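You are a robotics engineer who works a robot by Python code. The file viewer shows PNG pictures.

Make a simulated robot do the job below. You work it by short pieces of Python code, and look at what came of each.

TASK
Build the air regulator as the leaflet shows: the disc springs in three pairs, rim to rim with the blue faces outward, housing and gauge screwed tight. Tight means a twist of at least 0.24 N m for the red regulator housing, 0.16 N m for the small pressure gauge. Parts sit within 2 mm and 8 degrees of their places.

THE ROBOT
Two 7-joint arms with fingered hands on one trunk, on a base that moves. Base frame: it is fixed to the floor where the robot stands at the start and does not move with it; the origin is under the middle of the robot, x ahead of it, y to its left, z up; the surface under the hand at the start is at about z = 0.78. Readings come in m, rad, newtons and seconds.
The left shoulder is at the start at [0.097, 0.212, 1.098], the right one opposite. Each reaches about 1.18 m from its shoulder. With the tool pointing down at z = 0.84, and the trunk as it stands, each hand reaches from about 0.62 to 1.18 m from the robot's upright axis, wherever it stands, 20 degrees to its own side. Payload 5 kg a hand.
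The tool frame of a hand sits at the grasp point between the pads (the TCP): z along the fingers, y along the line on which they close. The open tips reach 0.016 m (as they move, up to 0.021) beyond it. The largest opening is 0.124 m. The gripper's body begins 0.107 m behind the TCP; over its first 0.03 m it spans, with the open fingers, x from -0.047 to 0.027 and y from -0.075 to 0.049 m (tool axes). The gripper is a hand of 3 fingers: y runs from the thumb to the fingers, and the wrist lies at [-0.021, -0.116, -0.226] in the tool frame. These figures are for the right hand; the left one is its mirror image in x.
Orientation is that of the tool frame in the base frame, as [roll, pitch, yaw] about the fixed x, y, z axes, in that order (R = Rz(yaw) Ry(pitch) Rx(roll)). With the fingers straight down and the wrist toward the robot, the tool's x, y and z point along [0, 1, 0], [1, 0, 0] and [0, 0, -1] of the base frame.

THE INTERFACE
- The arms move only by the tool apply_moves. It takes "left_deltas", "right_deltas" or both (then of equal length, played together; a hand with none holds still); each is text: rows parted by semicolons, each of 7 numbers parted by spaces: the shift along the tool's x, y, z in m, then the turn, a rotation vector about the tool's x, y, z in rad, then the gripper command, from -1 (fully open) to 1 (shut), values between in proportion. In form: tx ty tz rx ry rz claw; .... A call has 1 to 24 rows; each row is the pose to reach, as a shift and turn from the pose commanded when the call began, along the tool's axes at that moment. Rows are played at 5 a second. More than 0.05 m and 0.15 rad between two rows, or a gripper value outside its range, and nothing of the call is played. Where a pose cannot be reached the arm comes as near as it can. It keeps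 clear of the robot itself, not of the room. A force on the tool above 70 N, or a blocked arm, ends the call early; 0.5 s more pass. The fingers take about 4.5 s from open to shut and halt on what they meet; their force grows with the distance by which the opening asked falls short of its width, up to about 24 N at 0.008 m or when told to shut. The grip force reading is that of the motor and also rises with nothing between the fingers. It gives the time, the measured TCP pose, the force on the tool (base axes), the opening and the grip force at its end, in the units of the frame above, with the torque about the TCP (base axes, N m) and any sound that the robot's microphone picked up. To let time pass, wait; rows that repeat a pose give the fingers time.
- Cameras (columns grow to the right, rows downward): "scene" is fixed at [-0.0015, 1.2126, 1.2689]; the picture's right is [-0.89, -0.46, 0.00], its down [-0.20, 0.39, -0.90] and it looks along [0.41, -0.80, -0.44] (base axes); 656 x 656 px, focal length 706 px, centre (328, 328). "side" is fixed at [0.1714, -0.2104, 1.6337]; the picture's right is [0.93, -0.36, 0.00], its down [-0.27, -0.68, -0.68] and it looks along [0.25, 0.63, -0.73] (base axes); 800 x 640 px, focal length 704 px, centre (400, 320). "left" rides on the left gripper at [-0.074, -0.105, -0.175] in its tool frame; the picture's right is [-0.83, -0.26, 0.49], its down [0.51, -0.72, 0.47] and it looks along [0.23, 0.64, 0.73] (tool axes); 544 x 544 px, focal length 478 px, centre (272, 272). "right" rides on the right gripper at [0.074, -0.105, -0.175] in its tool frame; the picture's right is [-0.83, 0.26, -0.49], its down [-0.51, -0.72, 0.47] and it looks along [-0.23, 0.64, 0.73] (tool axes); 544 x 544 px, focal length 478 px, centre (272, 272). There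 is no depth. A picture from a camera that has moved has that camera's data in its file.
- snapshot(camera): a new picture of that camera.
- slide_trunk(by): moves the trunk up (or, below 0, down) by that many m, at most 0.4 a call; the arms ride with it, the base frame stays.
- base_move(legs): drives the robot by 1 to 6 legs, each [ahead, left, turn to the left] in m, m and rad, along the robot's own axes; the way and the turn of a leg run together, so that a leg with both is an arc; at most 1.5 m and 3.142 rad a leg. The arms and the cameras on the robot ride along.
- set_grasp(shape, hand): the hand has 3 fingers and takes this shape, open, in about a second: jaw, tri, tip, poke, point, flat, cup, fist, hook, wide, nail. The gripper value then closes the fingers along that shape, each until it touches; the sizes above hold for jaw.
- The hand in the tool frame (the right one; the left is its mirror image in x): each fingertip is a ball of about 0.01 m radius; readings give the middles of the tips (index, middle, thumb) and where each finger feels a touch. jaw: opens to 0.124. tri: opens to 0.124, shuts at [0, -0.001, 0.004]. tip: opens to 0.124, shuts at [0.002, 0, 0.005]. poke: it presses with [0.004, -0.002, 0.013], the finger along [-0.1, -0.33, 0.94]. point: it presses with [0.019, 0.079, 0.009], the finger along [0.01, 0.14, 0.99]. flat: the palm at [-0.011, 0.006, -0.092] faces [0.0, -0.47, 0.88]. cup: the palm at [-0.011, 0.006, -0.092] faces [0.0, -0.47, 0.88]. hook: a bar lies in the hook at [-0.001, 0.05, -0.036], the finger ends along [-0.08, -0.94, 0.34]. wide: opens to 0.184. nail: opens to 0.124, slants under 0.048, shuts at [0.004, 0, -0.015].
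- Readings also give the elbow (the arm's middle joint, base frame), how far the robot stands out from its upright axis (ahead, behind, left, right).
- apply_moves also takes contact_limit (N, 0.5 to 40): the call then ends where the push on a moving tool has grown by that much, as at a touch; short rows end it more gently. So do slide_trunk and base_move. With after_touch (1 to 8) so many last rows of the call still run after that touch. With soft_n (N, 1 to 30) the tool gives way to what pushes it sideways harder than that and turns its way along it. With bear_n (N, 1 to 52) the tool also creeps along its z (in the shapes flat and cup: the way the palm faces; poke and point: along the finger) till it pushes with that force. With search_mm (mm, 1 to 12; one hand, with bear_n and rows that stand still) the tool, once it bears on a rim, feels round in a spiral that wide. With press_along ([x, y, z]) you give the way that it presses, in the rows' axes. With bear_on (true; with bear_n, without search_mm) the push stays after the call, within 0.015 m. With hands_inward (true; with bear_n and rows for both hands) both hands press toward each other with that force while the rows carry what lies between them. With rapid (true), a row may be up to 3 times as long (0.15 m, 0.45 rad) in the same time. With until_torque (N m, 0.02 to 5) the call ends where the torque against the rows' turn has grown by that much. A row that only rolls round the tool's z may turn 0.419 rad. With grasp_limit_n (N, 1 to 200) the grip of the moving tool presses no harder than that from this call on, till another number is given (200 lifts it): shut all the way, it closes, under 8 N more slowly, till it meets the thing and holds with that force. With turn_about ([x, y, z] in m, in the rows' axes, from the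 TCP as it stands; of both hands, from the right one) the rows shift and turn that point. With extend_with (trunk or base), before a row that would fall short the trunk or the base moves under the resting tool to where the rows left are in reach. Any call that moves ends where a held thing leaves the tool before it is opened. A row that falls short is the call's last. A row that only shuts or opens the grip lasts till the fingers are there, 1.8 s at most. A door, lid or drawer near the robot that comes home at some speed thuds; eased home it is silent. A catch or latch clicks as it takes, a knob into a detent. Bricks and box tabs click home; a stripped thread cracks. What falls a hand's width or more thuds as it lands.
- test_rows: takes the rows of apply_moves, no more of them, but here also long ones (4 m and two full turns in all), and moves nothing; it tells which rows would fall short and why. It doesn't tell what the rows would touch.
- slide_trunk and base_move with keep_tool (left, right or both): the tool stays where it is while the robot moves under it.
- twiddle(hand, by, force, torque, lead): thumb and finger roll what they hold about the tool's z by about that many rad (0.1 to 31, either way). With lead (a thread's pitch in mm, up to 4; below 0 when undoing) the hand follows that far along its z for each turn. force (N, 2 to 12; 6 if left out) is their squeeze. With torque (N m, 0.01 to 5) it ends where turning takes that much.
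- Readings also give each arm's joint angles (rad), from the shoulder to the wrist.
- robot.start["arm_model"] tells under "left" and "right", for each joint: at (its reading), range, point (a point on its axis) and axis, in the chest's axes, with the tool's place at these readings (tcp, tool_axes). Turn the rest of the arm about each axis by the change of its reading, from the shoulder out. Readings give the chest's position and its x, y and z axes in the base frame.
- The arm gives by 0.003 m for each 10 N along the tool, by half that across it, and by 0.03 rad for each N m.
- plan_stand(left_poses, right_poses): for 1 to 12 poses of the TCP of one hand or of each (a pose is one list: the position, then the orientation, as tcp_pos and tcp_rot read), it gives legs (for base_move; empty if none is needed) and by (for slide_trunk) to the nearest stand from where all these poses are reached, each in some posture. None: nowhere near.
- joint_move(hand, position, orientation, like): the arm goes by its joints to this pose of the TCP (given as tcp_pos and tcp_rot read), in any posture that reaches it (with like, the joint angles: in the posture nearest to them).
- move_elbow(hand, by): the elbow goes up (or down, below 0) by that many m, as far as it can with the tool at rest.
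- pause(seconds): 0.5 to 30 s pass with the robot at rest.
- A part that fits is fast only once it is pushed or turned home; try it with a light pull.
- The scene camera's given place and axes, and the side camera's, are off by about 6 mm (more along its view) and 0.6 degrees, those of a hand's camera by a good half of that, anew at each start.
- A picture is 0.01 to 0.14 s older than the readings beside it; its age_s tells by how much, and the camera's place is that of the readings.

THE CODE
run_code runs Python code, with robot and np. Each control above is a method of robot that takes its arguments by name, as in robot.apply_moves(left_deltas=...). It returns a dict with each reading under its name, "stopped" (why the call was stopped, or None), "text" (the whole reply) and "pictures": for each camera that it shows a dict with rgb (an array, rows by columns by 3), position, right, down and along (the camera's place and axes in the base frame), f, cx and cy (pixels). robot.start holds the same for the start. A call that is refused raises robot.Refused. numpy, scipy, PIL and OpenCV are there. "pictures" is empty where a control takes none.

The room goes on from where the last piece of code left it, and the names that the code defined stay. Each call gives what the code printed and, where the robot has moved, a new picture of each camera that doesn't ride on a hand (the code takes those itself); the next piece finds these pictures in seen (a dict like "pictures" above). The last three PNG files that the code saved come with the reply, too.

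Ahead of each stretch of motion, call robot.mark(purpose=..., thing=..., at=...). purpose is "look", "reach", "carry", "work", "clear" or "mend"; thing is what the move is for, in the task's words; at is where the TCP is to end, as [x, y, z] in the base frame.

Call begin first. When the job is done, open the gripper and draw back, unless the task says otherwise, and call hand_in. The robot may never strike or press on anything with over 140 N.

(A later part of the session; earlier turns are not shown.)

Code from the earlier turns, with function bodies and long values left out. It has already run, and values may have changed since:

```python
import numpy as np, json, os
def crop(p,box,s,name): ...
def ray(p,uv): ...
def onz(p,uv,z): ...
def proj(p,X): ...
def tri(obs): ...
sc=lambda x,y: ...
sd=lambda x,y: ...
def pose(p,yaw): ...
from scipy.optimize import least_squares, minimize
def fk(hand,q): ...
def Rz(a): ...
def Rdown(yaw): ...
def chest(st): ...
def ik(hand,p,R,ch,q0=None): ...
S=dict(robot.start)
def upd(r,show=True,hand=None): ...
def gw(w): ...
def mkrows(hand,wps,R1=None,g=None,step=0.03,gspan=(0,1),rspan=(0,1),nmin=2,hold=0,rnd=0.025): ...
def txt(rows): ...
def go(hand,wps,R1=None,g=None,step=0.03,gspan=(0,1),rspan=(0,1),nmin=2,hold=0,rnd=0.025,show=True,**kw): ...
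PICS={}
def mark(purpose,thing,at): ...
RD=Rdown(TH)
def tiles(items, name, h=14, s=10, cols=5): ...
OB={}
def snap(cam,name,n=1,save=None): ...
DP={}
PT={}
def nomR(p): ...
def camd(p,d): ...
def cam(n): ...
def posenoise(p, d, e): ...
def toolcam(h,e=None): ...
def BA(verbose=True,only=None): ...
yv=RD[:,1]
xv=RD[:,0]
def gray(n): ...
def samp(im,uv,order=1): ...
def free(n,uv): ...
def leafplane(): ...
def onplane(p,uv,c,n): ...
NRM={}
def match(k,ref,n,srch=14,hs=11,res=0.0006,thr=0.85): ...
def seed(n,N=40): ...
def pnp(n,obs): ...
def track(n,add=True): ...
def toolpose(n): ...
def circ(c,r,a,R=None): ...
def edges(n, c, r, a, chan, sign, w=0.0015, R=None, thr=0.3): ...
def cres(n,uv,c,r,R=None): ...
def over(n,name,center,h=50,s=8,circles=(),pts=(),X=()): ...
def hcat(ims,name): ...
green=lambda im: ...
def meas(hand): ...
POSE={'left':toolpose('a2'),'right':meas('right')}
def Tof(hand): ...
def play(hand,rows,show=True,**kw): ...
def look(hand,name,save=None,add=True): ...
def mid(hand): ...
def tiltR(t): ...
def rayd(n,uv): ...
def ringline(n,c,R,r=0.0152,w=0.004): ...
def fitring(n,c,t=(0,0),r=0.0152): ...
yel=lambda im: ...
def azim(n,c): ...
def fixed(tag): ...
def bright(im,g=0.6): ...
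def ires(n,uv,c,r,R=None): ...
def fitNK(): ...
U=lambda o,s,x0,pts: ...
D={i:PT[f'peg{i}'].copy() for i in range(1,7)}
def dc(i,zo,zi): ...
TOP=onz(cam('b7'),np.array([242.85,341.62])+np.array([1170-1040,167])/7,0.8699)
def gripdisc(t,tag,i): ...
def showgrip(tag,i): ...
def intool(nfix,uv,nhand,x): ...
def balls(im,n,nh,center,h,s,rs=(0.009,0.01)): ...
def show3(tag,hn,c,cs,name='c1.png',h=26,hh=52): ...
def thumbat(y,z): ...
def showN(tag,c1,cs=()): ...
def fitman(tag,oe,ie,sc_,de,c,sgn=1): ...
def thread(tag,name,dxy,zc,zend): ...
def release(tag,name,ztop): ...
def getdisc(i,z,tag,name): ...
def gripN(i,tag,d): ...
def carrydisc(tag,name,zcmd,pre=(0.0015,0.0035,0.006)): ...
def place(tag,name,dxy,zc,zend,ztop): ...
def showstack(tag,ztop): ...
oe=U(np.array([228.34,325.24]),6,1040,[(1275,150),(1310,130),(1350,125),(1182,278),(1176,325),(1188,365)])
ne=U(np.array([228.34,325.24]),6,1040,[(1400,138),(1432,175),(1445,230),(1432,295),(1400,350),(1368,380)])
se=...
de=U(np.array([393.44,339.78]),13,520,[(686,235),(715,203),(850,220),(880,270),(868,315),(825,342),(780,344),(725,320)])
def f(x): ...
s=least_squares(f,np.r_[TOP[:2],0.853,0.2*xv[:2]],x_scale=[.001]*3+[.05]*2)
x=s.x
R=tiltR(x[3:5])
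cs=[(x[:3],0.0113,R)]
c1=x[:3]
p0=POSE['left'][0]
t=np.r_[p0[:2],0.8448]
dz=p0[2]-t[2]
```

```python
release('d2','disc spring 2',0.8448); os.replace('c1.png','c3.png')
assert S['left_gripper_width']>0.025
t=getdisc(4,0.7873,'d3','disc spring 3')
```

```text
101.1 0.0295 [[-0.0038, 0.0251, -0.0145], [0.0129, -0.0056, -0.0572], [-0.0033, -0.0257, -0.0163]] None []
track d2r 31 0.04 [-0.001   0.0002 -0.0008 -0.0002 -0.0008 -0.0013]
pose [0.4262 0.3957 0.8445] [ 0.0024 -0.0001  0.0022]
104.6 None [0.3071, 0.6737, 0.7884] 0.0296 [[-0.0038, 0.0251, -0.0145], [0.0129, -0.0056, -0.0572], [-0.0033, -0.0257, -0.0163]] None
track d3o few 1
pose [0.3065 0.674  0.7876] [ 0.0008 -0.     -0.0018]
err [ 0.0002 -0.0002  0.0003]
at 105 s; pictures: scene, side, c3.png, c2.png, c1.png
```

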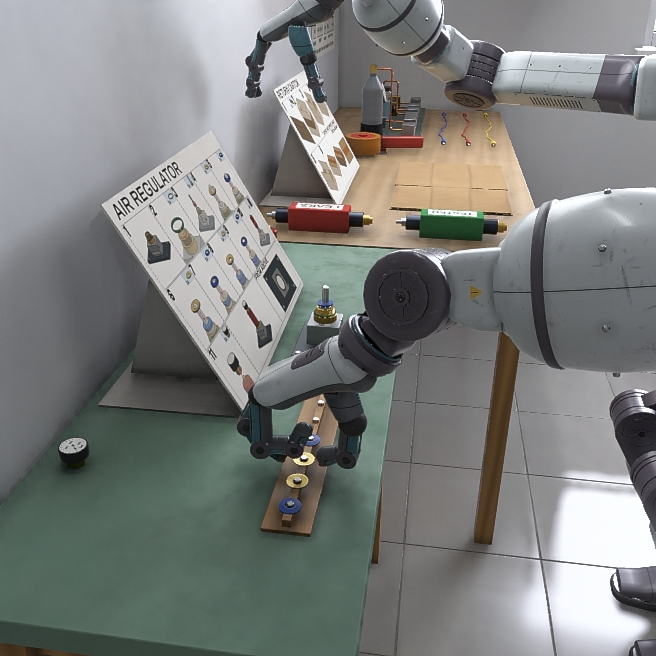

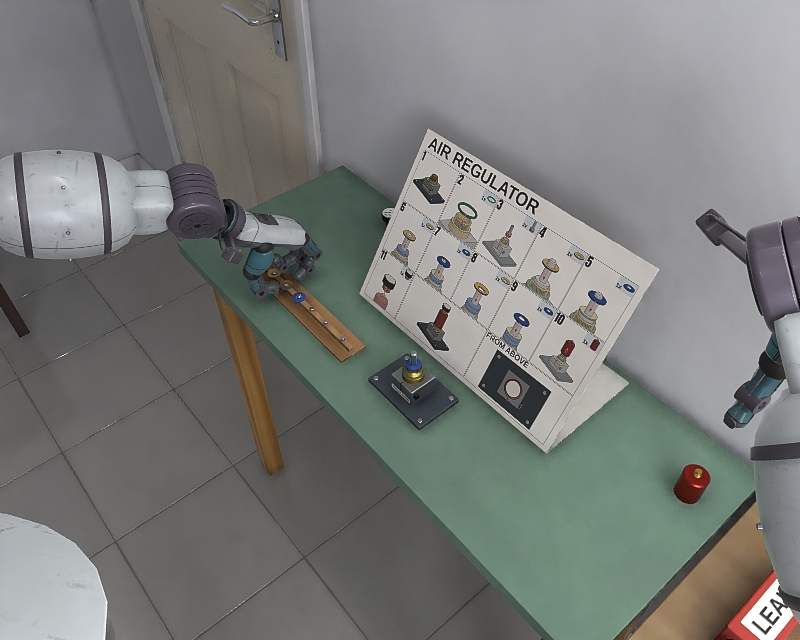

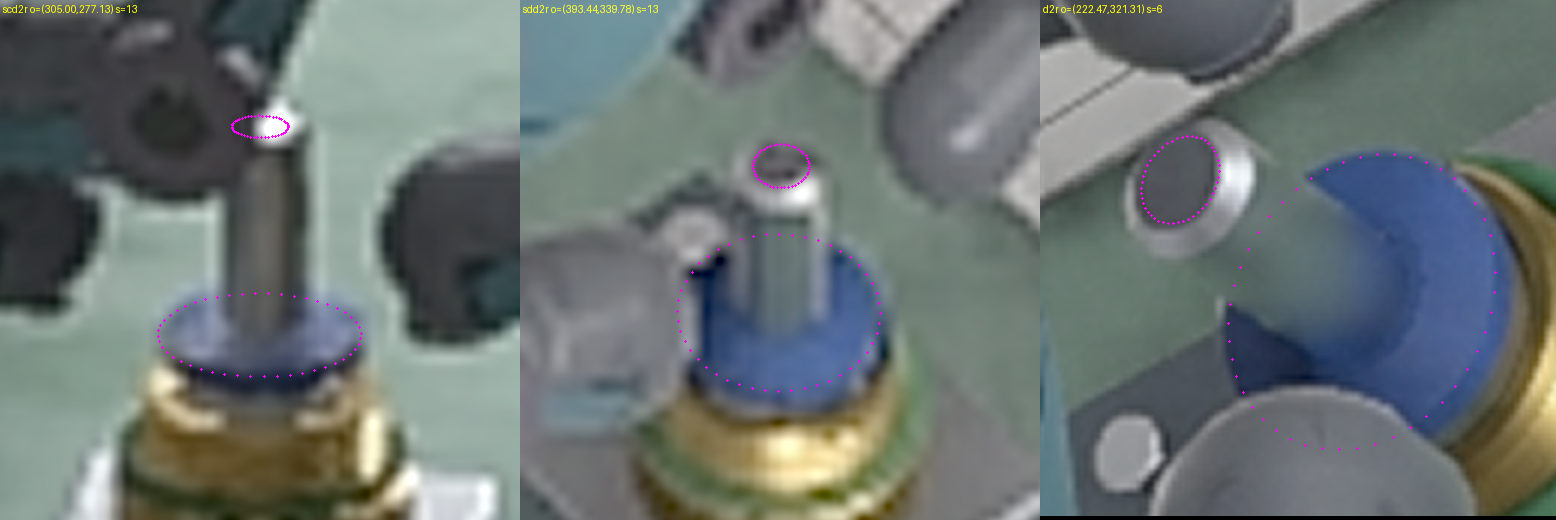

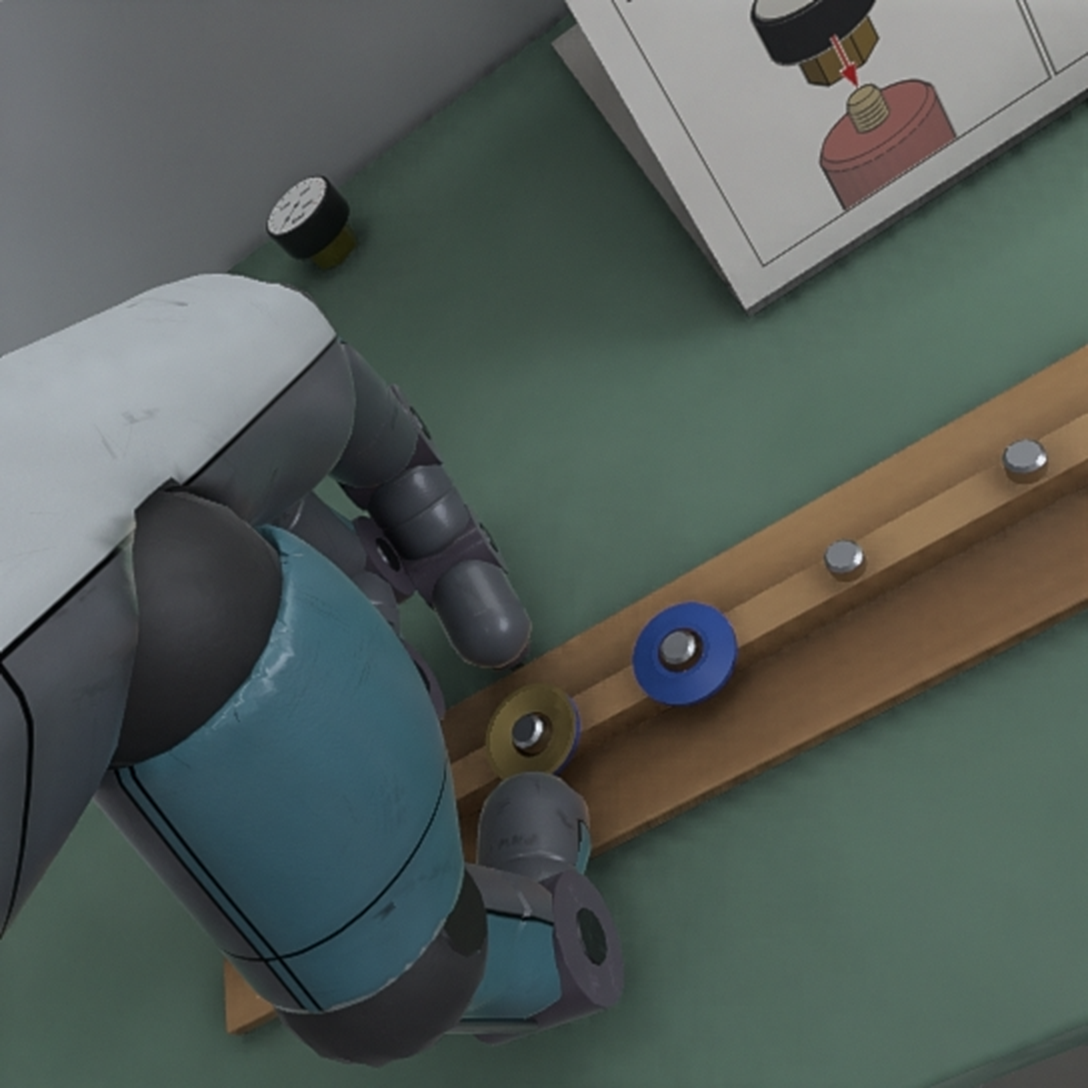

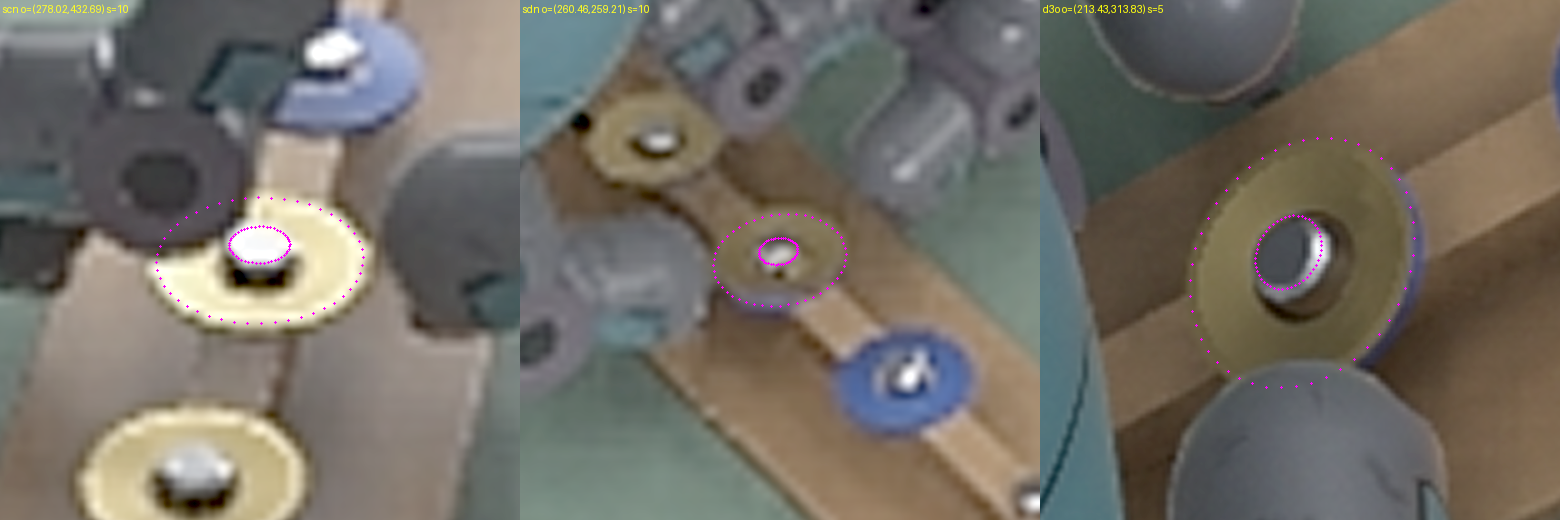

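```python
for n in ['n1','d2o']: seed(n)
for k,n in [('peg0','d2o'),('peg1','d2o')]:
    kk='P'+k; PT[kk]=PT[k].copy(); OB[kk]={n:tuple(proj(cam(n),PT[k]))}; NRM[kk]=np.array([0,0,1.])
track('d3o',False); POSE['left']=toolpose('d3o'); e=RD.T@(t-POSE['left'][0]); print(POSE['left'][0],e,proj(cam('d3o'),D[4]))
assert abs(e).max()<0.002
gripN(4,'d3',e)
```

```text
track d3o 4 0.09 [-0.0002 -0.0003 -0.0004  0.0006  0.0001 -0.0003]
[0.3059 0.6736 0.7879] [0.0005 0.0006 0.0006] [263.5771 365.0241]
clock: 106.4
left_tcp_pos: [0.3073, 0.6735, 0.7888]
left_tcp_rot: [-3.139, 0.0, 1.897]
left_ft_force: [0.5, 0.9, 3.1]
left_moment: [-0.02, -0.02, 0.01]
left_gripper_width: 0.0121
left_gripper_force: 3.7
left_shape: nail
left_fingertips: [[-0.005, 0.0141, -0.0135], [0.0121, -0.0042, -0.0643], [-0.0026, -0.0212, -0.0165]]
left_touch: [[-0.0025, 0.0082, -0.0072], -, [-0.0044, -0.0143, -0.0071]]
left_joint angles: [-0.267, 1.686, 0.648, 1.798, 1.307, -0.716, 0.464]
left_elbow: [-0.2369, 0.6126, 1.1258]
left joints allow a turn about the tool's z of: [3.142, -3.142]
pred [0.3063 0.6742 0.7873] stopped None
track d3g 4 0.08 [-0.0001 -0.0003 -0.0005  0.0007  0.0002 -0.0001]
pose [0.3061 0.6733 0.7883] [-0.0022 -0.0001 -0.0052]
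at 106 s; pictures: scene, side, c1.png
```

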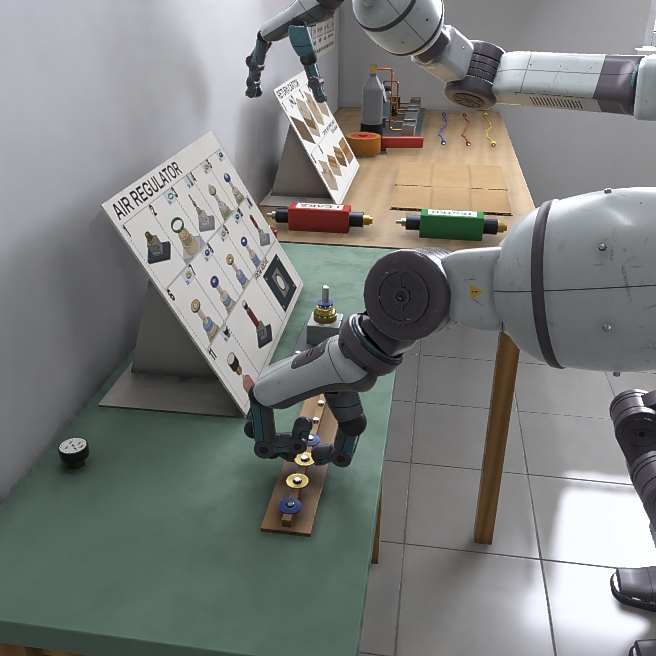

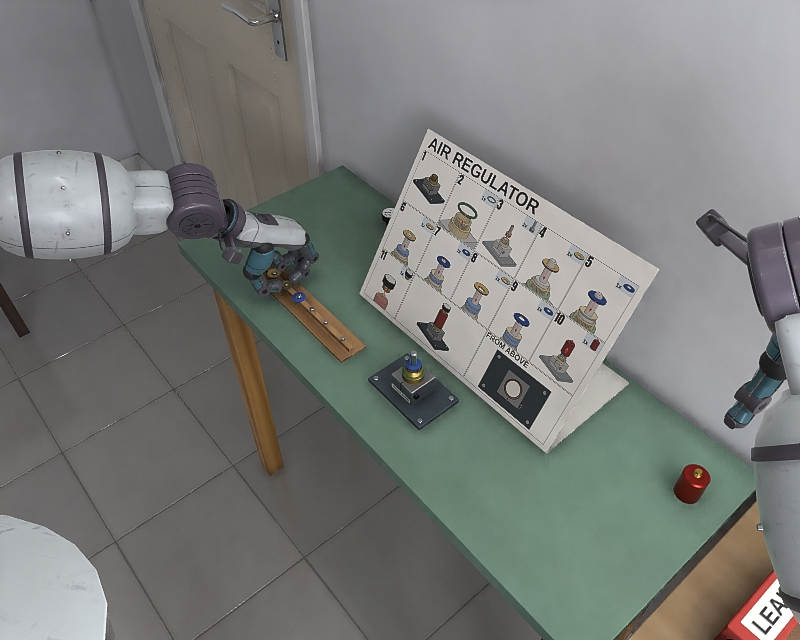

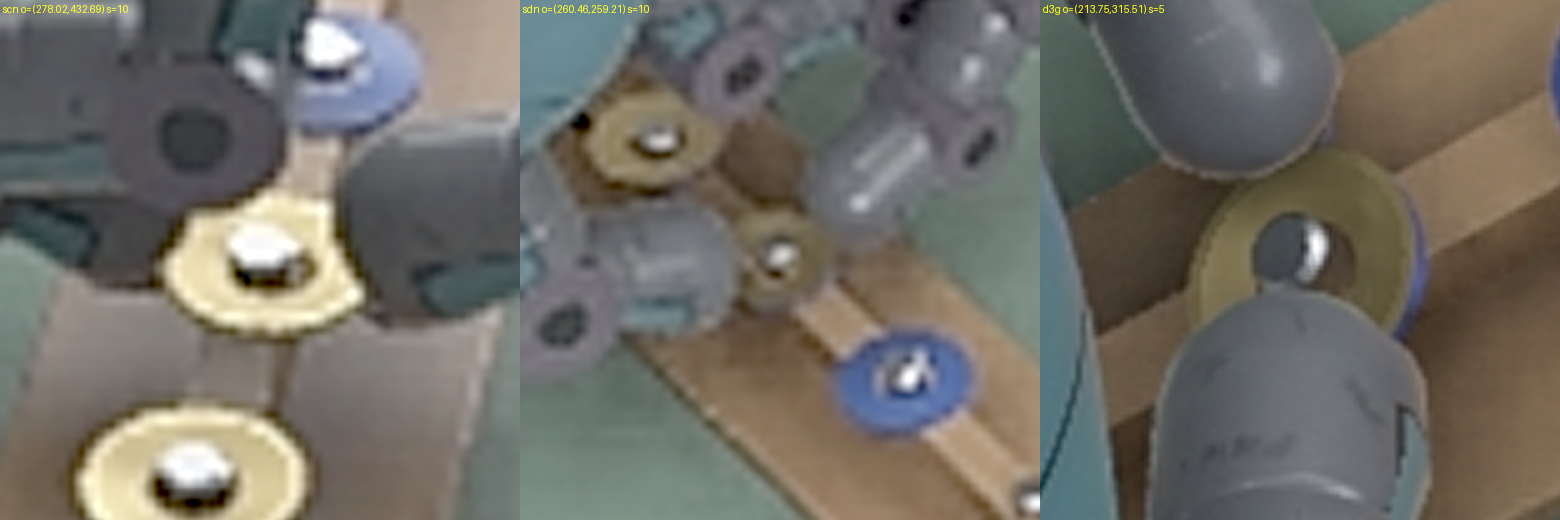

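```python
c=carrydisc('d3','disc spring 3',0.7873,pre=(0.002,0.0045,0.0075))
```

```text
clock: 111.3
left_tcp_pos: [0.4281, 0.3943, 0.8704]
left_tcp_rot: [-3.139, -0.002, 1.887]
left_ft_force: [0.0, -0.7, 0.0]
left_moment: [0.01, 0.01, -0.02]
left_gripper_width: 0.0118
left_gripper_force: 3.8
left_shape: nail
left_fingertips: [[-0.005, 0.0141, -0.0135], [0.0118, -0.0039, -0.0652], [-0.0026, -0.0212, -0.0165]]
left_touch: [[-0.002, 0.0085, -0.0076], -, [-0.0039, -0.0134, -0.0067]]
left_joint angles: [-0.321, 2.15, 0.787, 2.08, 1.1, -0.901, 1.255]
left_elbow: [-0.0502, 0.5828, 1.2458]
left joints allow a turn about the tool's z of: [3.84, -2.094]
pred [0.4266 0.3951 0.8691] stopped None
track d3p 29 0.05 [-0.0002  0.0001  0.0002 -0.0008 -0.0008  0.001 ]
pose [0.4269 0.3952 0.8688] [0.0016 0.0022 0.0018]
[-0.      0.0003 -0.0052]
at 111 s; pictures: scene, side, c1.png
```

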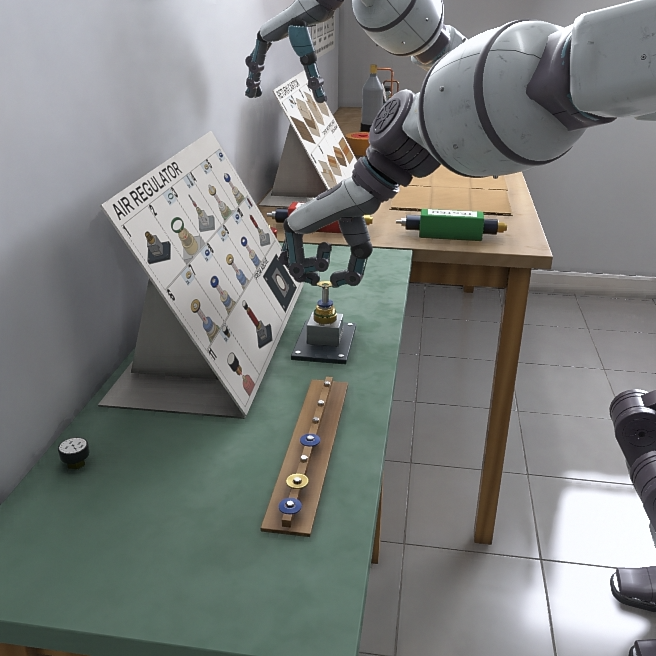

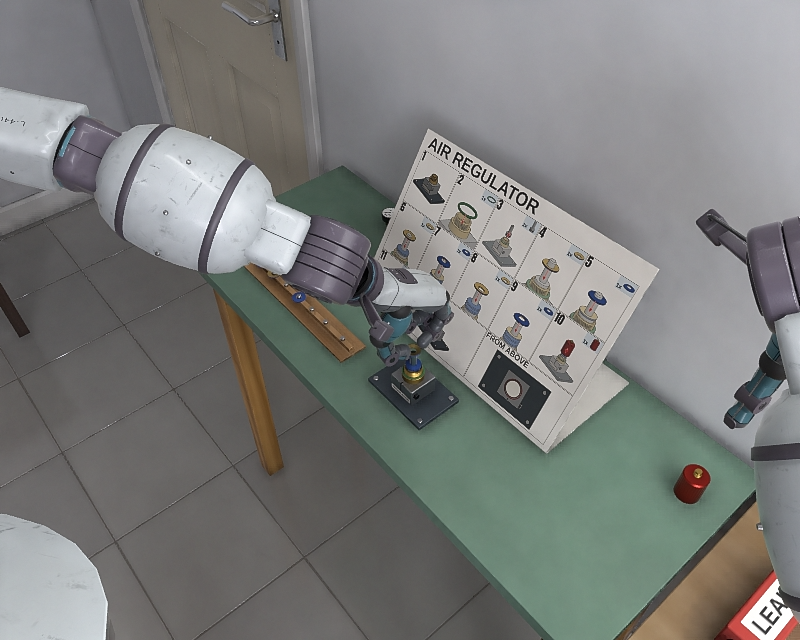

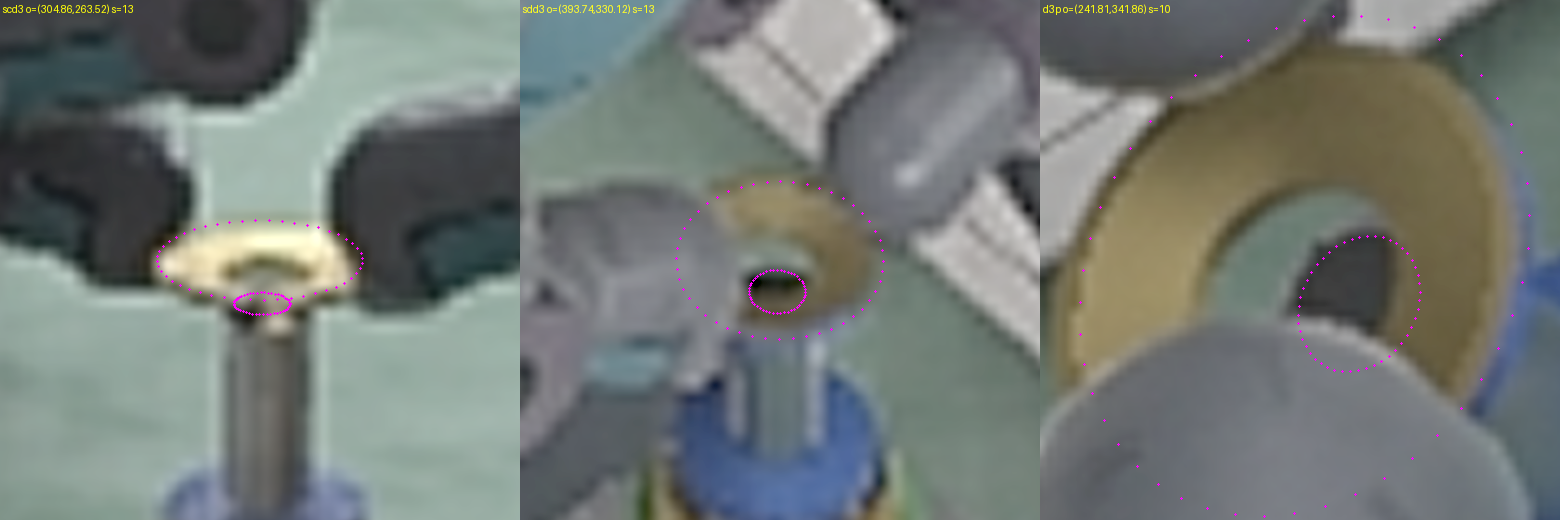

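```python
oh=np.array([241.81,341.86])
oe=U(oh,10,1040,[(1058,370),(1057,320),(1072,250),(1105,180),(1160,105),(1320,40),(1380,45),(1435,62),(1480,110),(1508,180),(1510,260),(1490,345),(1465,400)])
ie=U(oh,10,1040,[(1193,310),(1210,252),(1250,203),(1305,180),(1360,192),(1392,235),(1396,285),(1382,330)])
sc_=U(np.array([304.86,263.52]),13,0,(260-3,264)); de=U(np.array([393.74,330.12]),13,520,[(715,185),(765,174),(815,188),(868,240),(862,290),(820,318),(770,328)])
xd=fitman('d3',oe,ie,sc_,de,c)
R=tiltR(xd[3:5]); cs=[(xd[:3],xd[5],R),(xd[:3]-R[:,2]*0.0012,0.005,R),(TOP,0.0031)]
hcat([over('scd3',None,c,20,13,cs),bright(over('sdd3',None,c,20,13,cs)),bright(over('d3p',None,c,26,10,cs),0.7)],'c1.png')
```

```text
[0.4261 0.3918 0.8749 0.0323 0.0382 0.0113] [-0.2 -0.1  0.1  0.2 -0.4  0.3  0.3 -0.4 -0.1  0.1  0.3  0.1 -0.3 -0.1  0.1 -0.  -0.  -0.1 -0.1 -0.2 -0.3  0.5  0.2 -0.1 -0.1  0.1  0.2  0.3  0.5  0.4 -0.2]
rel TOP (tool axes) [ 0.0011  0.0001 -0.005 ] normal [-0.0426  0.026  -0.9988] in tool [-0.003  -0.0018 -0.0062]
at 111 s; pictures: c1.png
```

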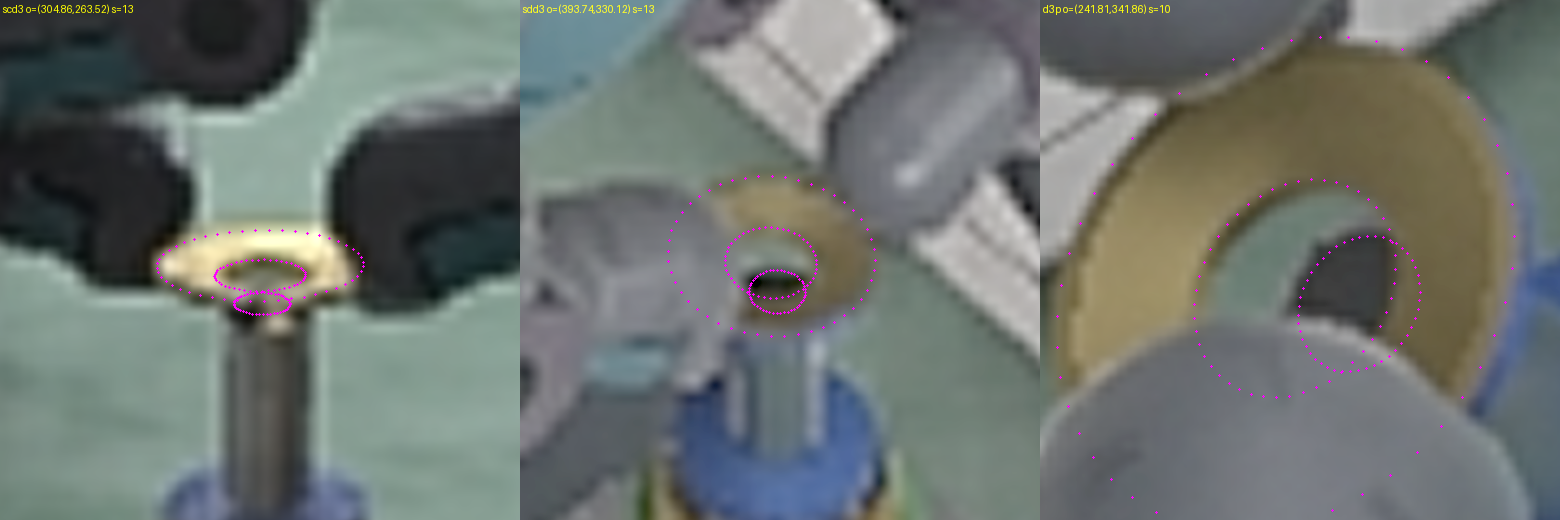

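```python
def thread(tag,name,dxy,zc,zend):
    p0=POSE['left'][0]; d=xv*dxy[0]+yv*dxy[1]; t=p0+d+[0,0,zend-zc]
    mark('carry',name,t)
    r=go('left',[p0+d-[0,0,0.0008],t],None,None,step=0.004,rnd=0.0005,contact_limit=2)
    showN(tag+'t',TOP-[0,0,0.012])
place('d3','disc spring 3',(-0.0011,-0.0002),xd[2],0.8495,0.8481)
```

```text
clock: 112.6
left_tcp_pos: [0.4287, 0.3933, 0.8656]
left_tcp_rot: [-3.139, -0.002, 1.887]
left_ft_force: [0.4, 0.8, 0.0]
left_moment: [0.03, 0.02, 0.0]
left_gripper_width: 0.0118
left_gripper_force: 4.1
left_shape: nail
left_fingertips: [[-0.005, 0.0141, -0.0135], [0.0118, -0.0039, -0.0652], [-0.0026, -0.0212, -0.0165]]
left_touch: [[-0.002, 0.008, -0.0062], -, [-0.0037, -0.0139, -0.0069]]
left_joint angles: [-0.326, 2.154, 0.784, 2.08, 1.093, -0.897, 1.262]
left_elbow: [-0.0513, 0.5828, 1.2441]
left joints allow a turn about the tool's z of: [3.84, -2.094]
stopped in row 4 (left hand): the force on the tool changed by as much as was asked; the commanded pose now lies on the row's line, as far along as the tool got
pred [0.4271 0.3941 0.8434] stopped stopped in row 4 (left hand): the force on the tool changed by as much as was asked; the commanded pose now lies on the row's line, as far along as the tool got
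track d3t 29 0.06 [-0.0005  0.0003 -0.0008 -0.0002 -0.0005  0.0006]
pose [0.4268 0.3945 0.866 ] [0.0019 0.0023 0.0014]
ok False
at 113 s; pictures: scene, side, c2.png
```

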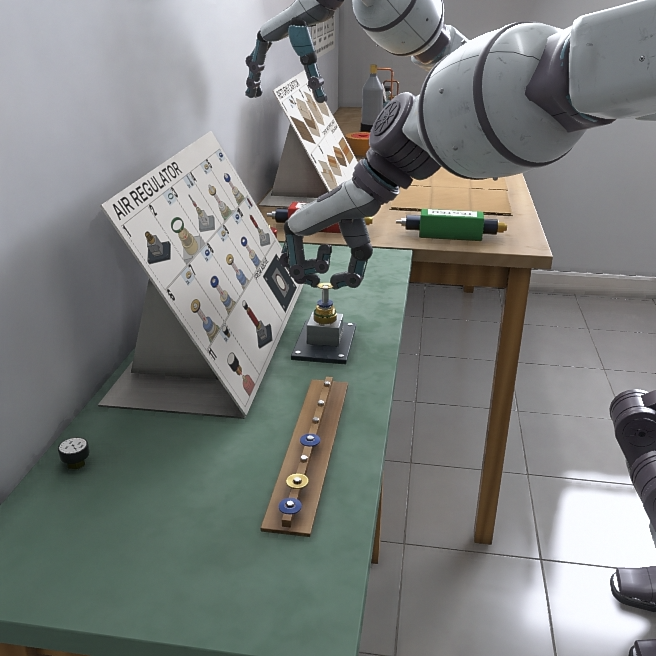

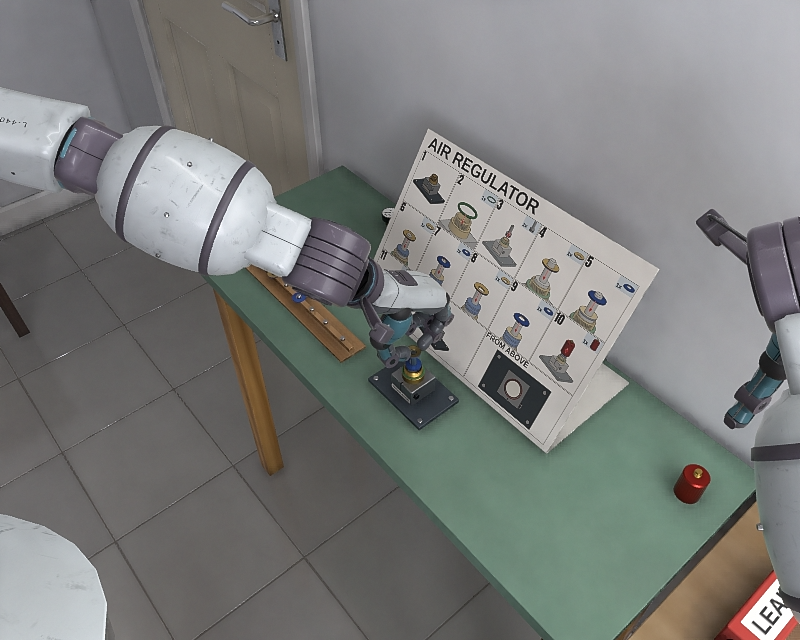

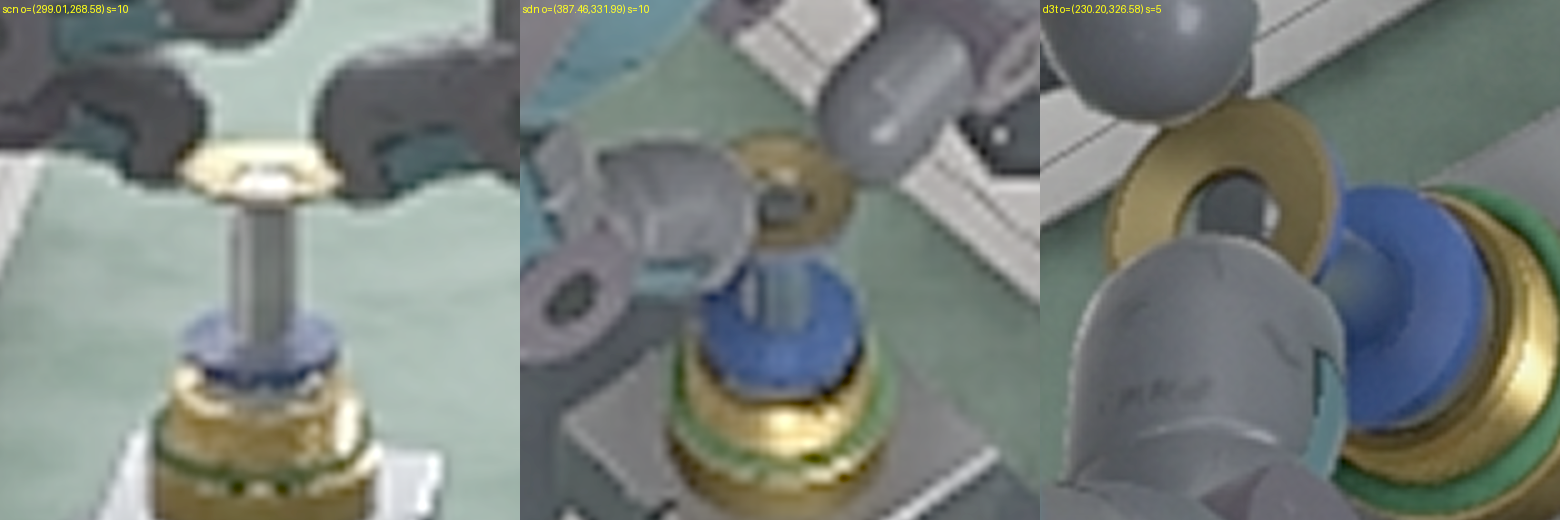

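```python
PICS['d3bp']=PICS['d3t']; DP['d3bp']=DP['d3t']; fixed('d3b')
p,R=toolpose('d3t'); c=p+R@[-0.003,-0.0018,-0.0062]; print(RD.T@(c-TOP))
cs=[(c,0.0113),(c-[0,0,0.0012],0.005),(TOP,0.0031)]
hcat([over('scd3b',None,c,20,13,cs),bright(over('sdd3b',None,c,20,13,cs)),bright(over('d3t',None,c,26,10,cs),0.7)],'c1.png')
```

```text
[ 0.0004 -0.0003 -0.0023]
at 113 s; pictures: c1.png
```

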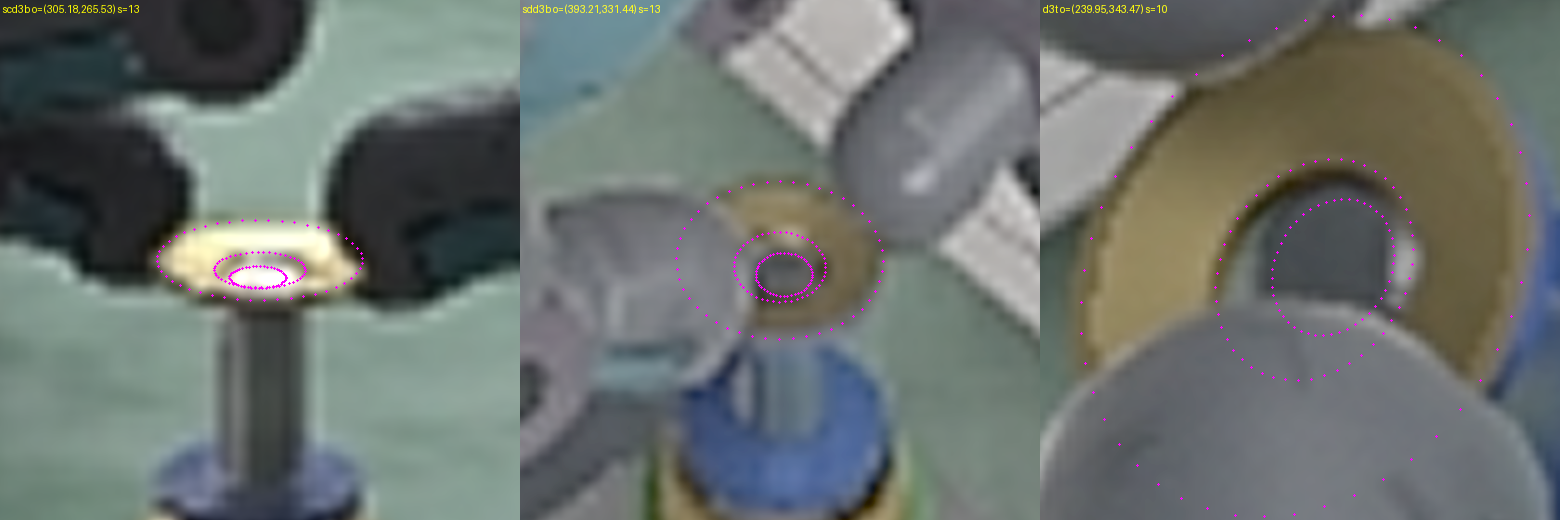

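```python
def thread(tag,name,dxy,zc,zend):
    p0,R0=POSE['left']; d=xv*dxy[0]+yv*dxy[1]; t=p0+d+[0,0,zend-zc]
    mark('carry',name,t)
    H=zc-zend; zs=[0.0003]; dz=0.001
    while zs[-1]<H: zs.append(min(H,zs[-1]+dz)); dz=min(0.004,dz+0.0007)
    r=play('left',[np.r_[R0.T@(d-[0,0,z]),0,0,0,1] for z in zs],contact_limit=3)
    showN(tag+'t',TOP-[0,0,0.012])
place('d3','disc spring 3',(-0.0004,0.0002),c[2],0.8495,0.8481)
```

```text
clock: 114.8
left_tcp_pos: [0.4285, 0.3944, 0.8441]
left_tcp_rot: [-3.141, -0.003, 1.89]
left_ft_force: [0.7, -0.6, -0.1]
left_moment: [0.03, -0.01, -0.06]
left_gripper_width: 0.0117
left_gripper_force: 4.1
left_shape: nail
left_fingertips: [[-0.005, 0.0141, -0.0135], [0.0122, -0.0036, -0.067], [-0.0026, -0.0212, -0.0165]]
left_touch: [[-0.0024, 0.0078, -0.0068], -, [-0.0058, -0.0149, -0.0071]]
left_joint angles: [-0.361, 2.159, 0.773, 2.08, 1.04, -0.88, 1.299]
left_elbow: [-0.0431, 0.5852, 1.2366]
left joints allow a turn about the tool's z of: [3.84, -2.094]
pred [0.4271 0.3941 0.8433] stopped None
track d3t 30 0.05 [-0.0002  0.0006  0.0003 -0.0007 -0.0011  0.0007]
pose [0.4269 0.3944 0.8433] [0.0011 0.0024 0.0015]
ok True
116.2 0.0303 [[-0.0049, 0.0252, -0.0151], [0.0128, -0.0038, -0.0583], [-0.0016, -0.0251, -0.0163]] None []
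track d3r 30 0.04 [-0.0005  0.0006  0.0003 -0.0009 -0.0004  0.0009]
pose [0.4266 0.3944 0.8432] [0.0017 0.0019 0.002 ]
at 116 s; pictures: scene, side, c2.png, c1.png
```

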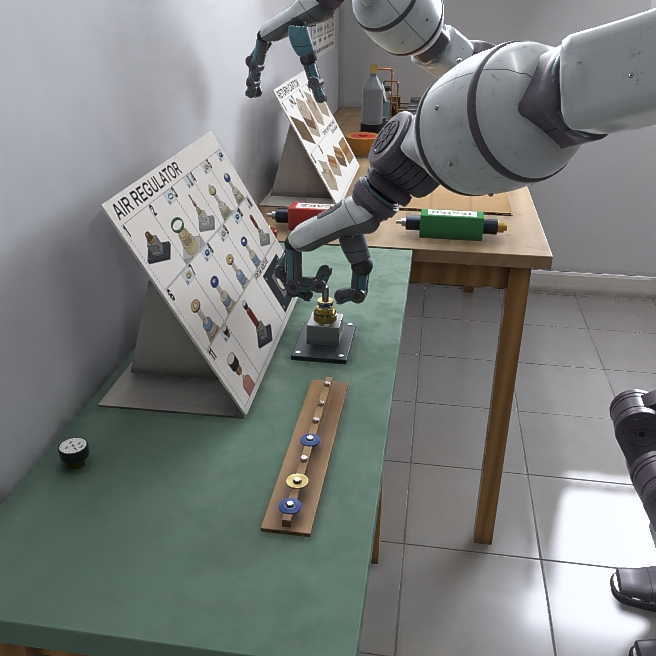

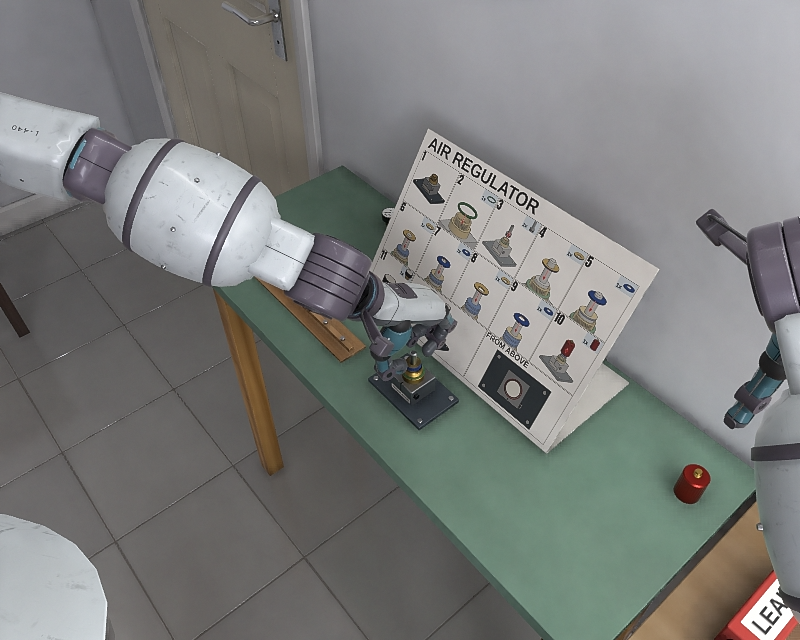

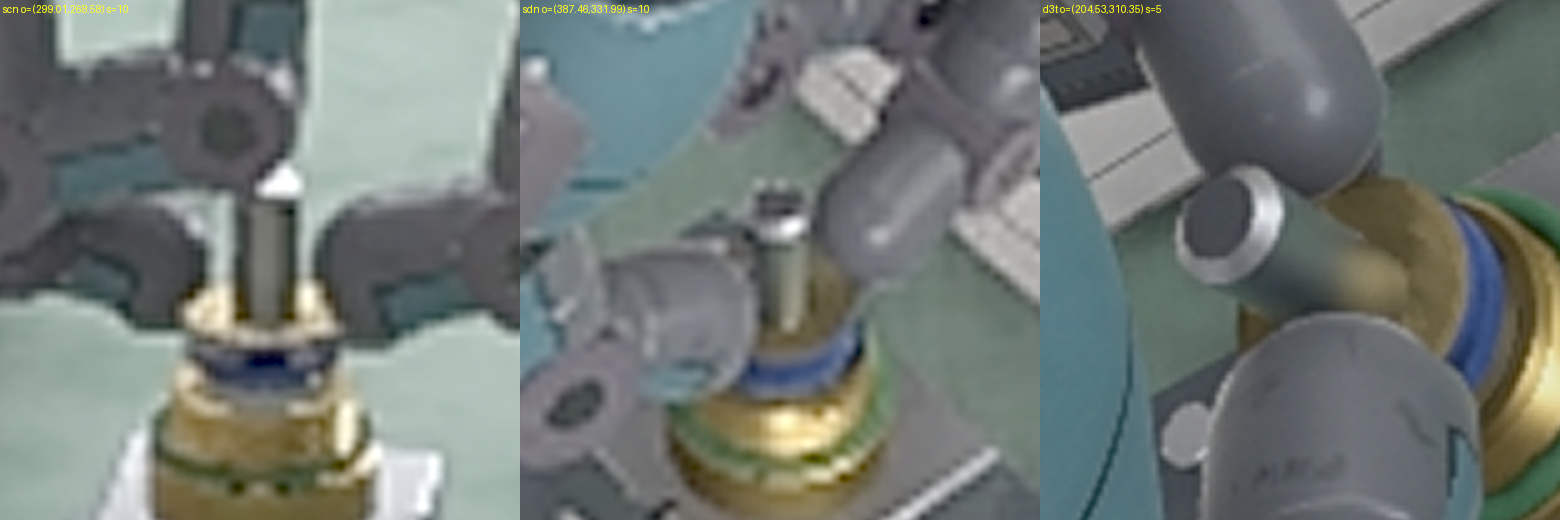

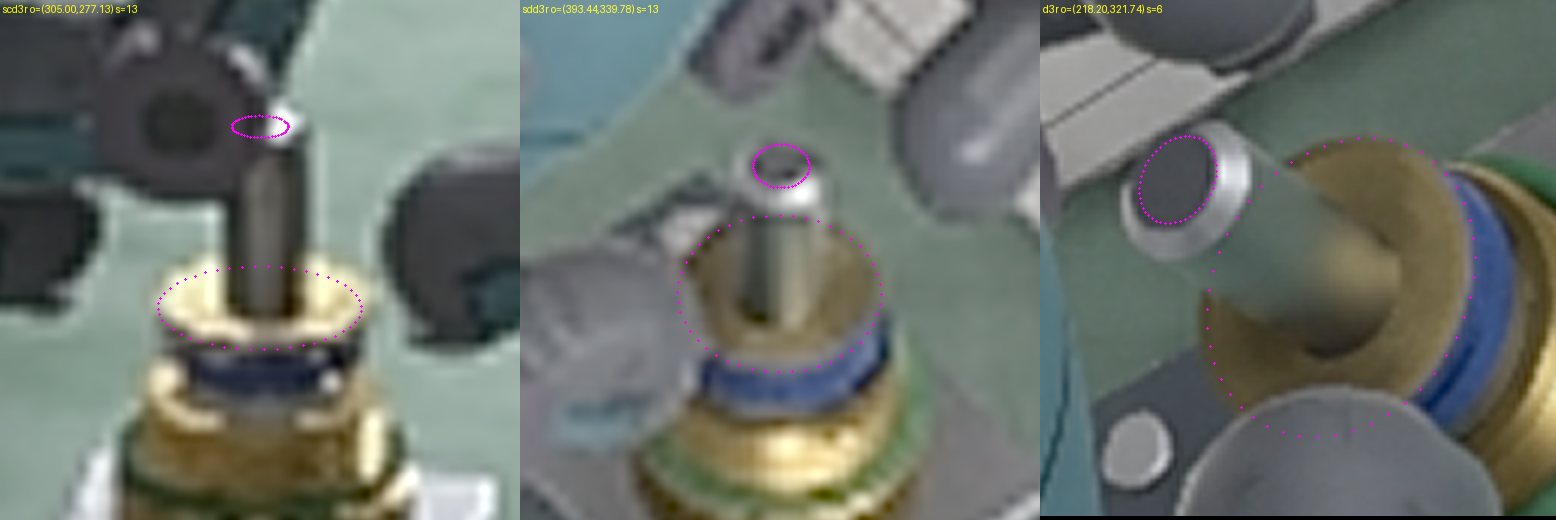

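```python
OFFN=np.array([-0.0043,-0.0015,0.0])
def fetch(i,z,tag,name):
    t=getdisc(i,z,tag,name); os.replace('c1.png','c2.png'); e=RD.T@(t-POSE['left'][0])+[0.0003,0,0]
    assert abs(e).max()<0.0025 and not S['stopped']
    gripN(i,tag,e); os.replace('c1.png','c3.png')
    assert 0.0105<S['left_gripper_width']<0.0135
    return carrydisc(tag,name,z,pre=(0.002,0.0045,0.0075))
c=fetch(3,0.787,'d4','disc spring 4')
```

```text
119.5 None [0.3191, 0.6391, 0.7868] 0.0304 [[-0.0049, 0.0252, -0.0151], [0.0126, -0.0041, -0.0568], [-0.0016, -0.0251, -0.0163]] None
track d4o 8 0.06 [ 0.0004 -0.0004 -0.0007  0.0004  0.0003  0.0002]
pose [0.3192 0.6382 0.787 ] [0.0028 0.0023 0.0012]
err [ 0.0007 -0.0006 -0.    ]
clock: 121.2
left_tcp_pos: [0.3183, 0.6392, 0.7873]
left_tcp_rot: [-3.14, -0.001, 1.887]
left_ft_force: [-0.3, -0.2, 1.3]
left_moment: [-0.02, 0.0, 0.0]
left_gripper_width: 0.0127
left_gripper_force: 3.9
left_shape: nail
left_fingertips: [[-0.0047, 0.0152, -0.0142], [0.0117, -0.0047, -0.0628], [-0.0028, -0.0199, -0.0172]]
left_touch: [[-0.0034, 0.0076, -0.0064], -, [-0.005, -0.0142, -0.0069]]
left_joint angles: [-0.262, 1.724, 0.621, 1.857, 1.236, -0.712, 0.585]
left_elbow: [-0.2235, 0.618, 1.1346]
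left joints allow a turn about the tool's z of: [3.316, -2.618]
pred [0.3183 0.6389 0.787 ] stopped None
track d4g 8 0.06 [ 0.0003  0.0003 -0.0006 -0.0009 -0.0002  0.0001]
pose [0.3179 0.6384 0.7871] [0.0012 0.002  0.0005]
clock: 125.7
left_tcp_pos: [0.4272, 0.3964, 0.8684]
left_tcp_rot: [-3.14, 0.004, 1.89]
left_ft_force: [0.0, 0.1, -0.5]
left_moment: [-0.01, 0.0, -0.01]
left_gripper_width: 0.0123
left_gripper_force: 3.5
left_shape: nail
left_fingertips: [[-0.0047, 0.0152, -0.0142], [0.0121, -0.0056, -0.0665], [-0.0031, -0.0199, -0.0158]]
left_touch: [[-0.0047, 0.0083, -0.007], -, [-0.0054, -0.0134, -0.0071]]
left_joint angles: [-0.314, 2.15, 0.775, 2.08, 1.101, -0.89, 1.257]
left_elbow: [-0.0522, 0.5862, 1.2455]
left joints allow a turn about the tool's z of: [3.84, -2.094]
pred [0.4266 0.3951 0.8691] stopped None
track d4p 29 0.06 [-0.0008  0.0001 -0.0007 -0.0003  0.0012 -0.0013]
pose [0.4263 0.3966 0.8687] [ 0.0011 -0.0038  0.0004]
[ 0.0016  0.0001 -0.0051]
at 126 s; pictures: scene, side, c2.png, c3.png, c1.png
```

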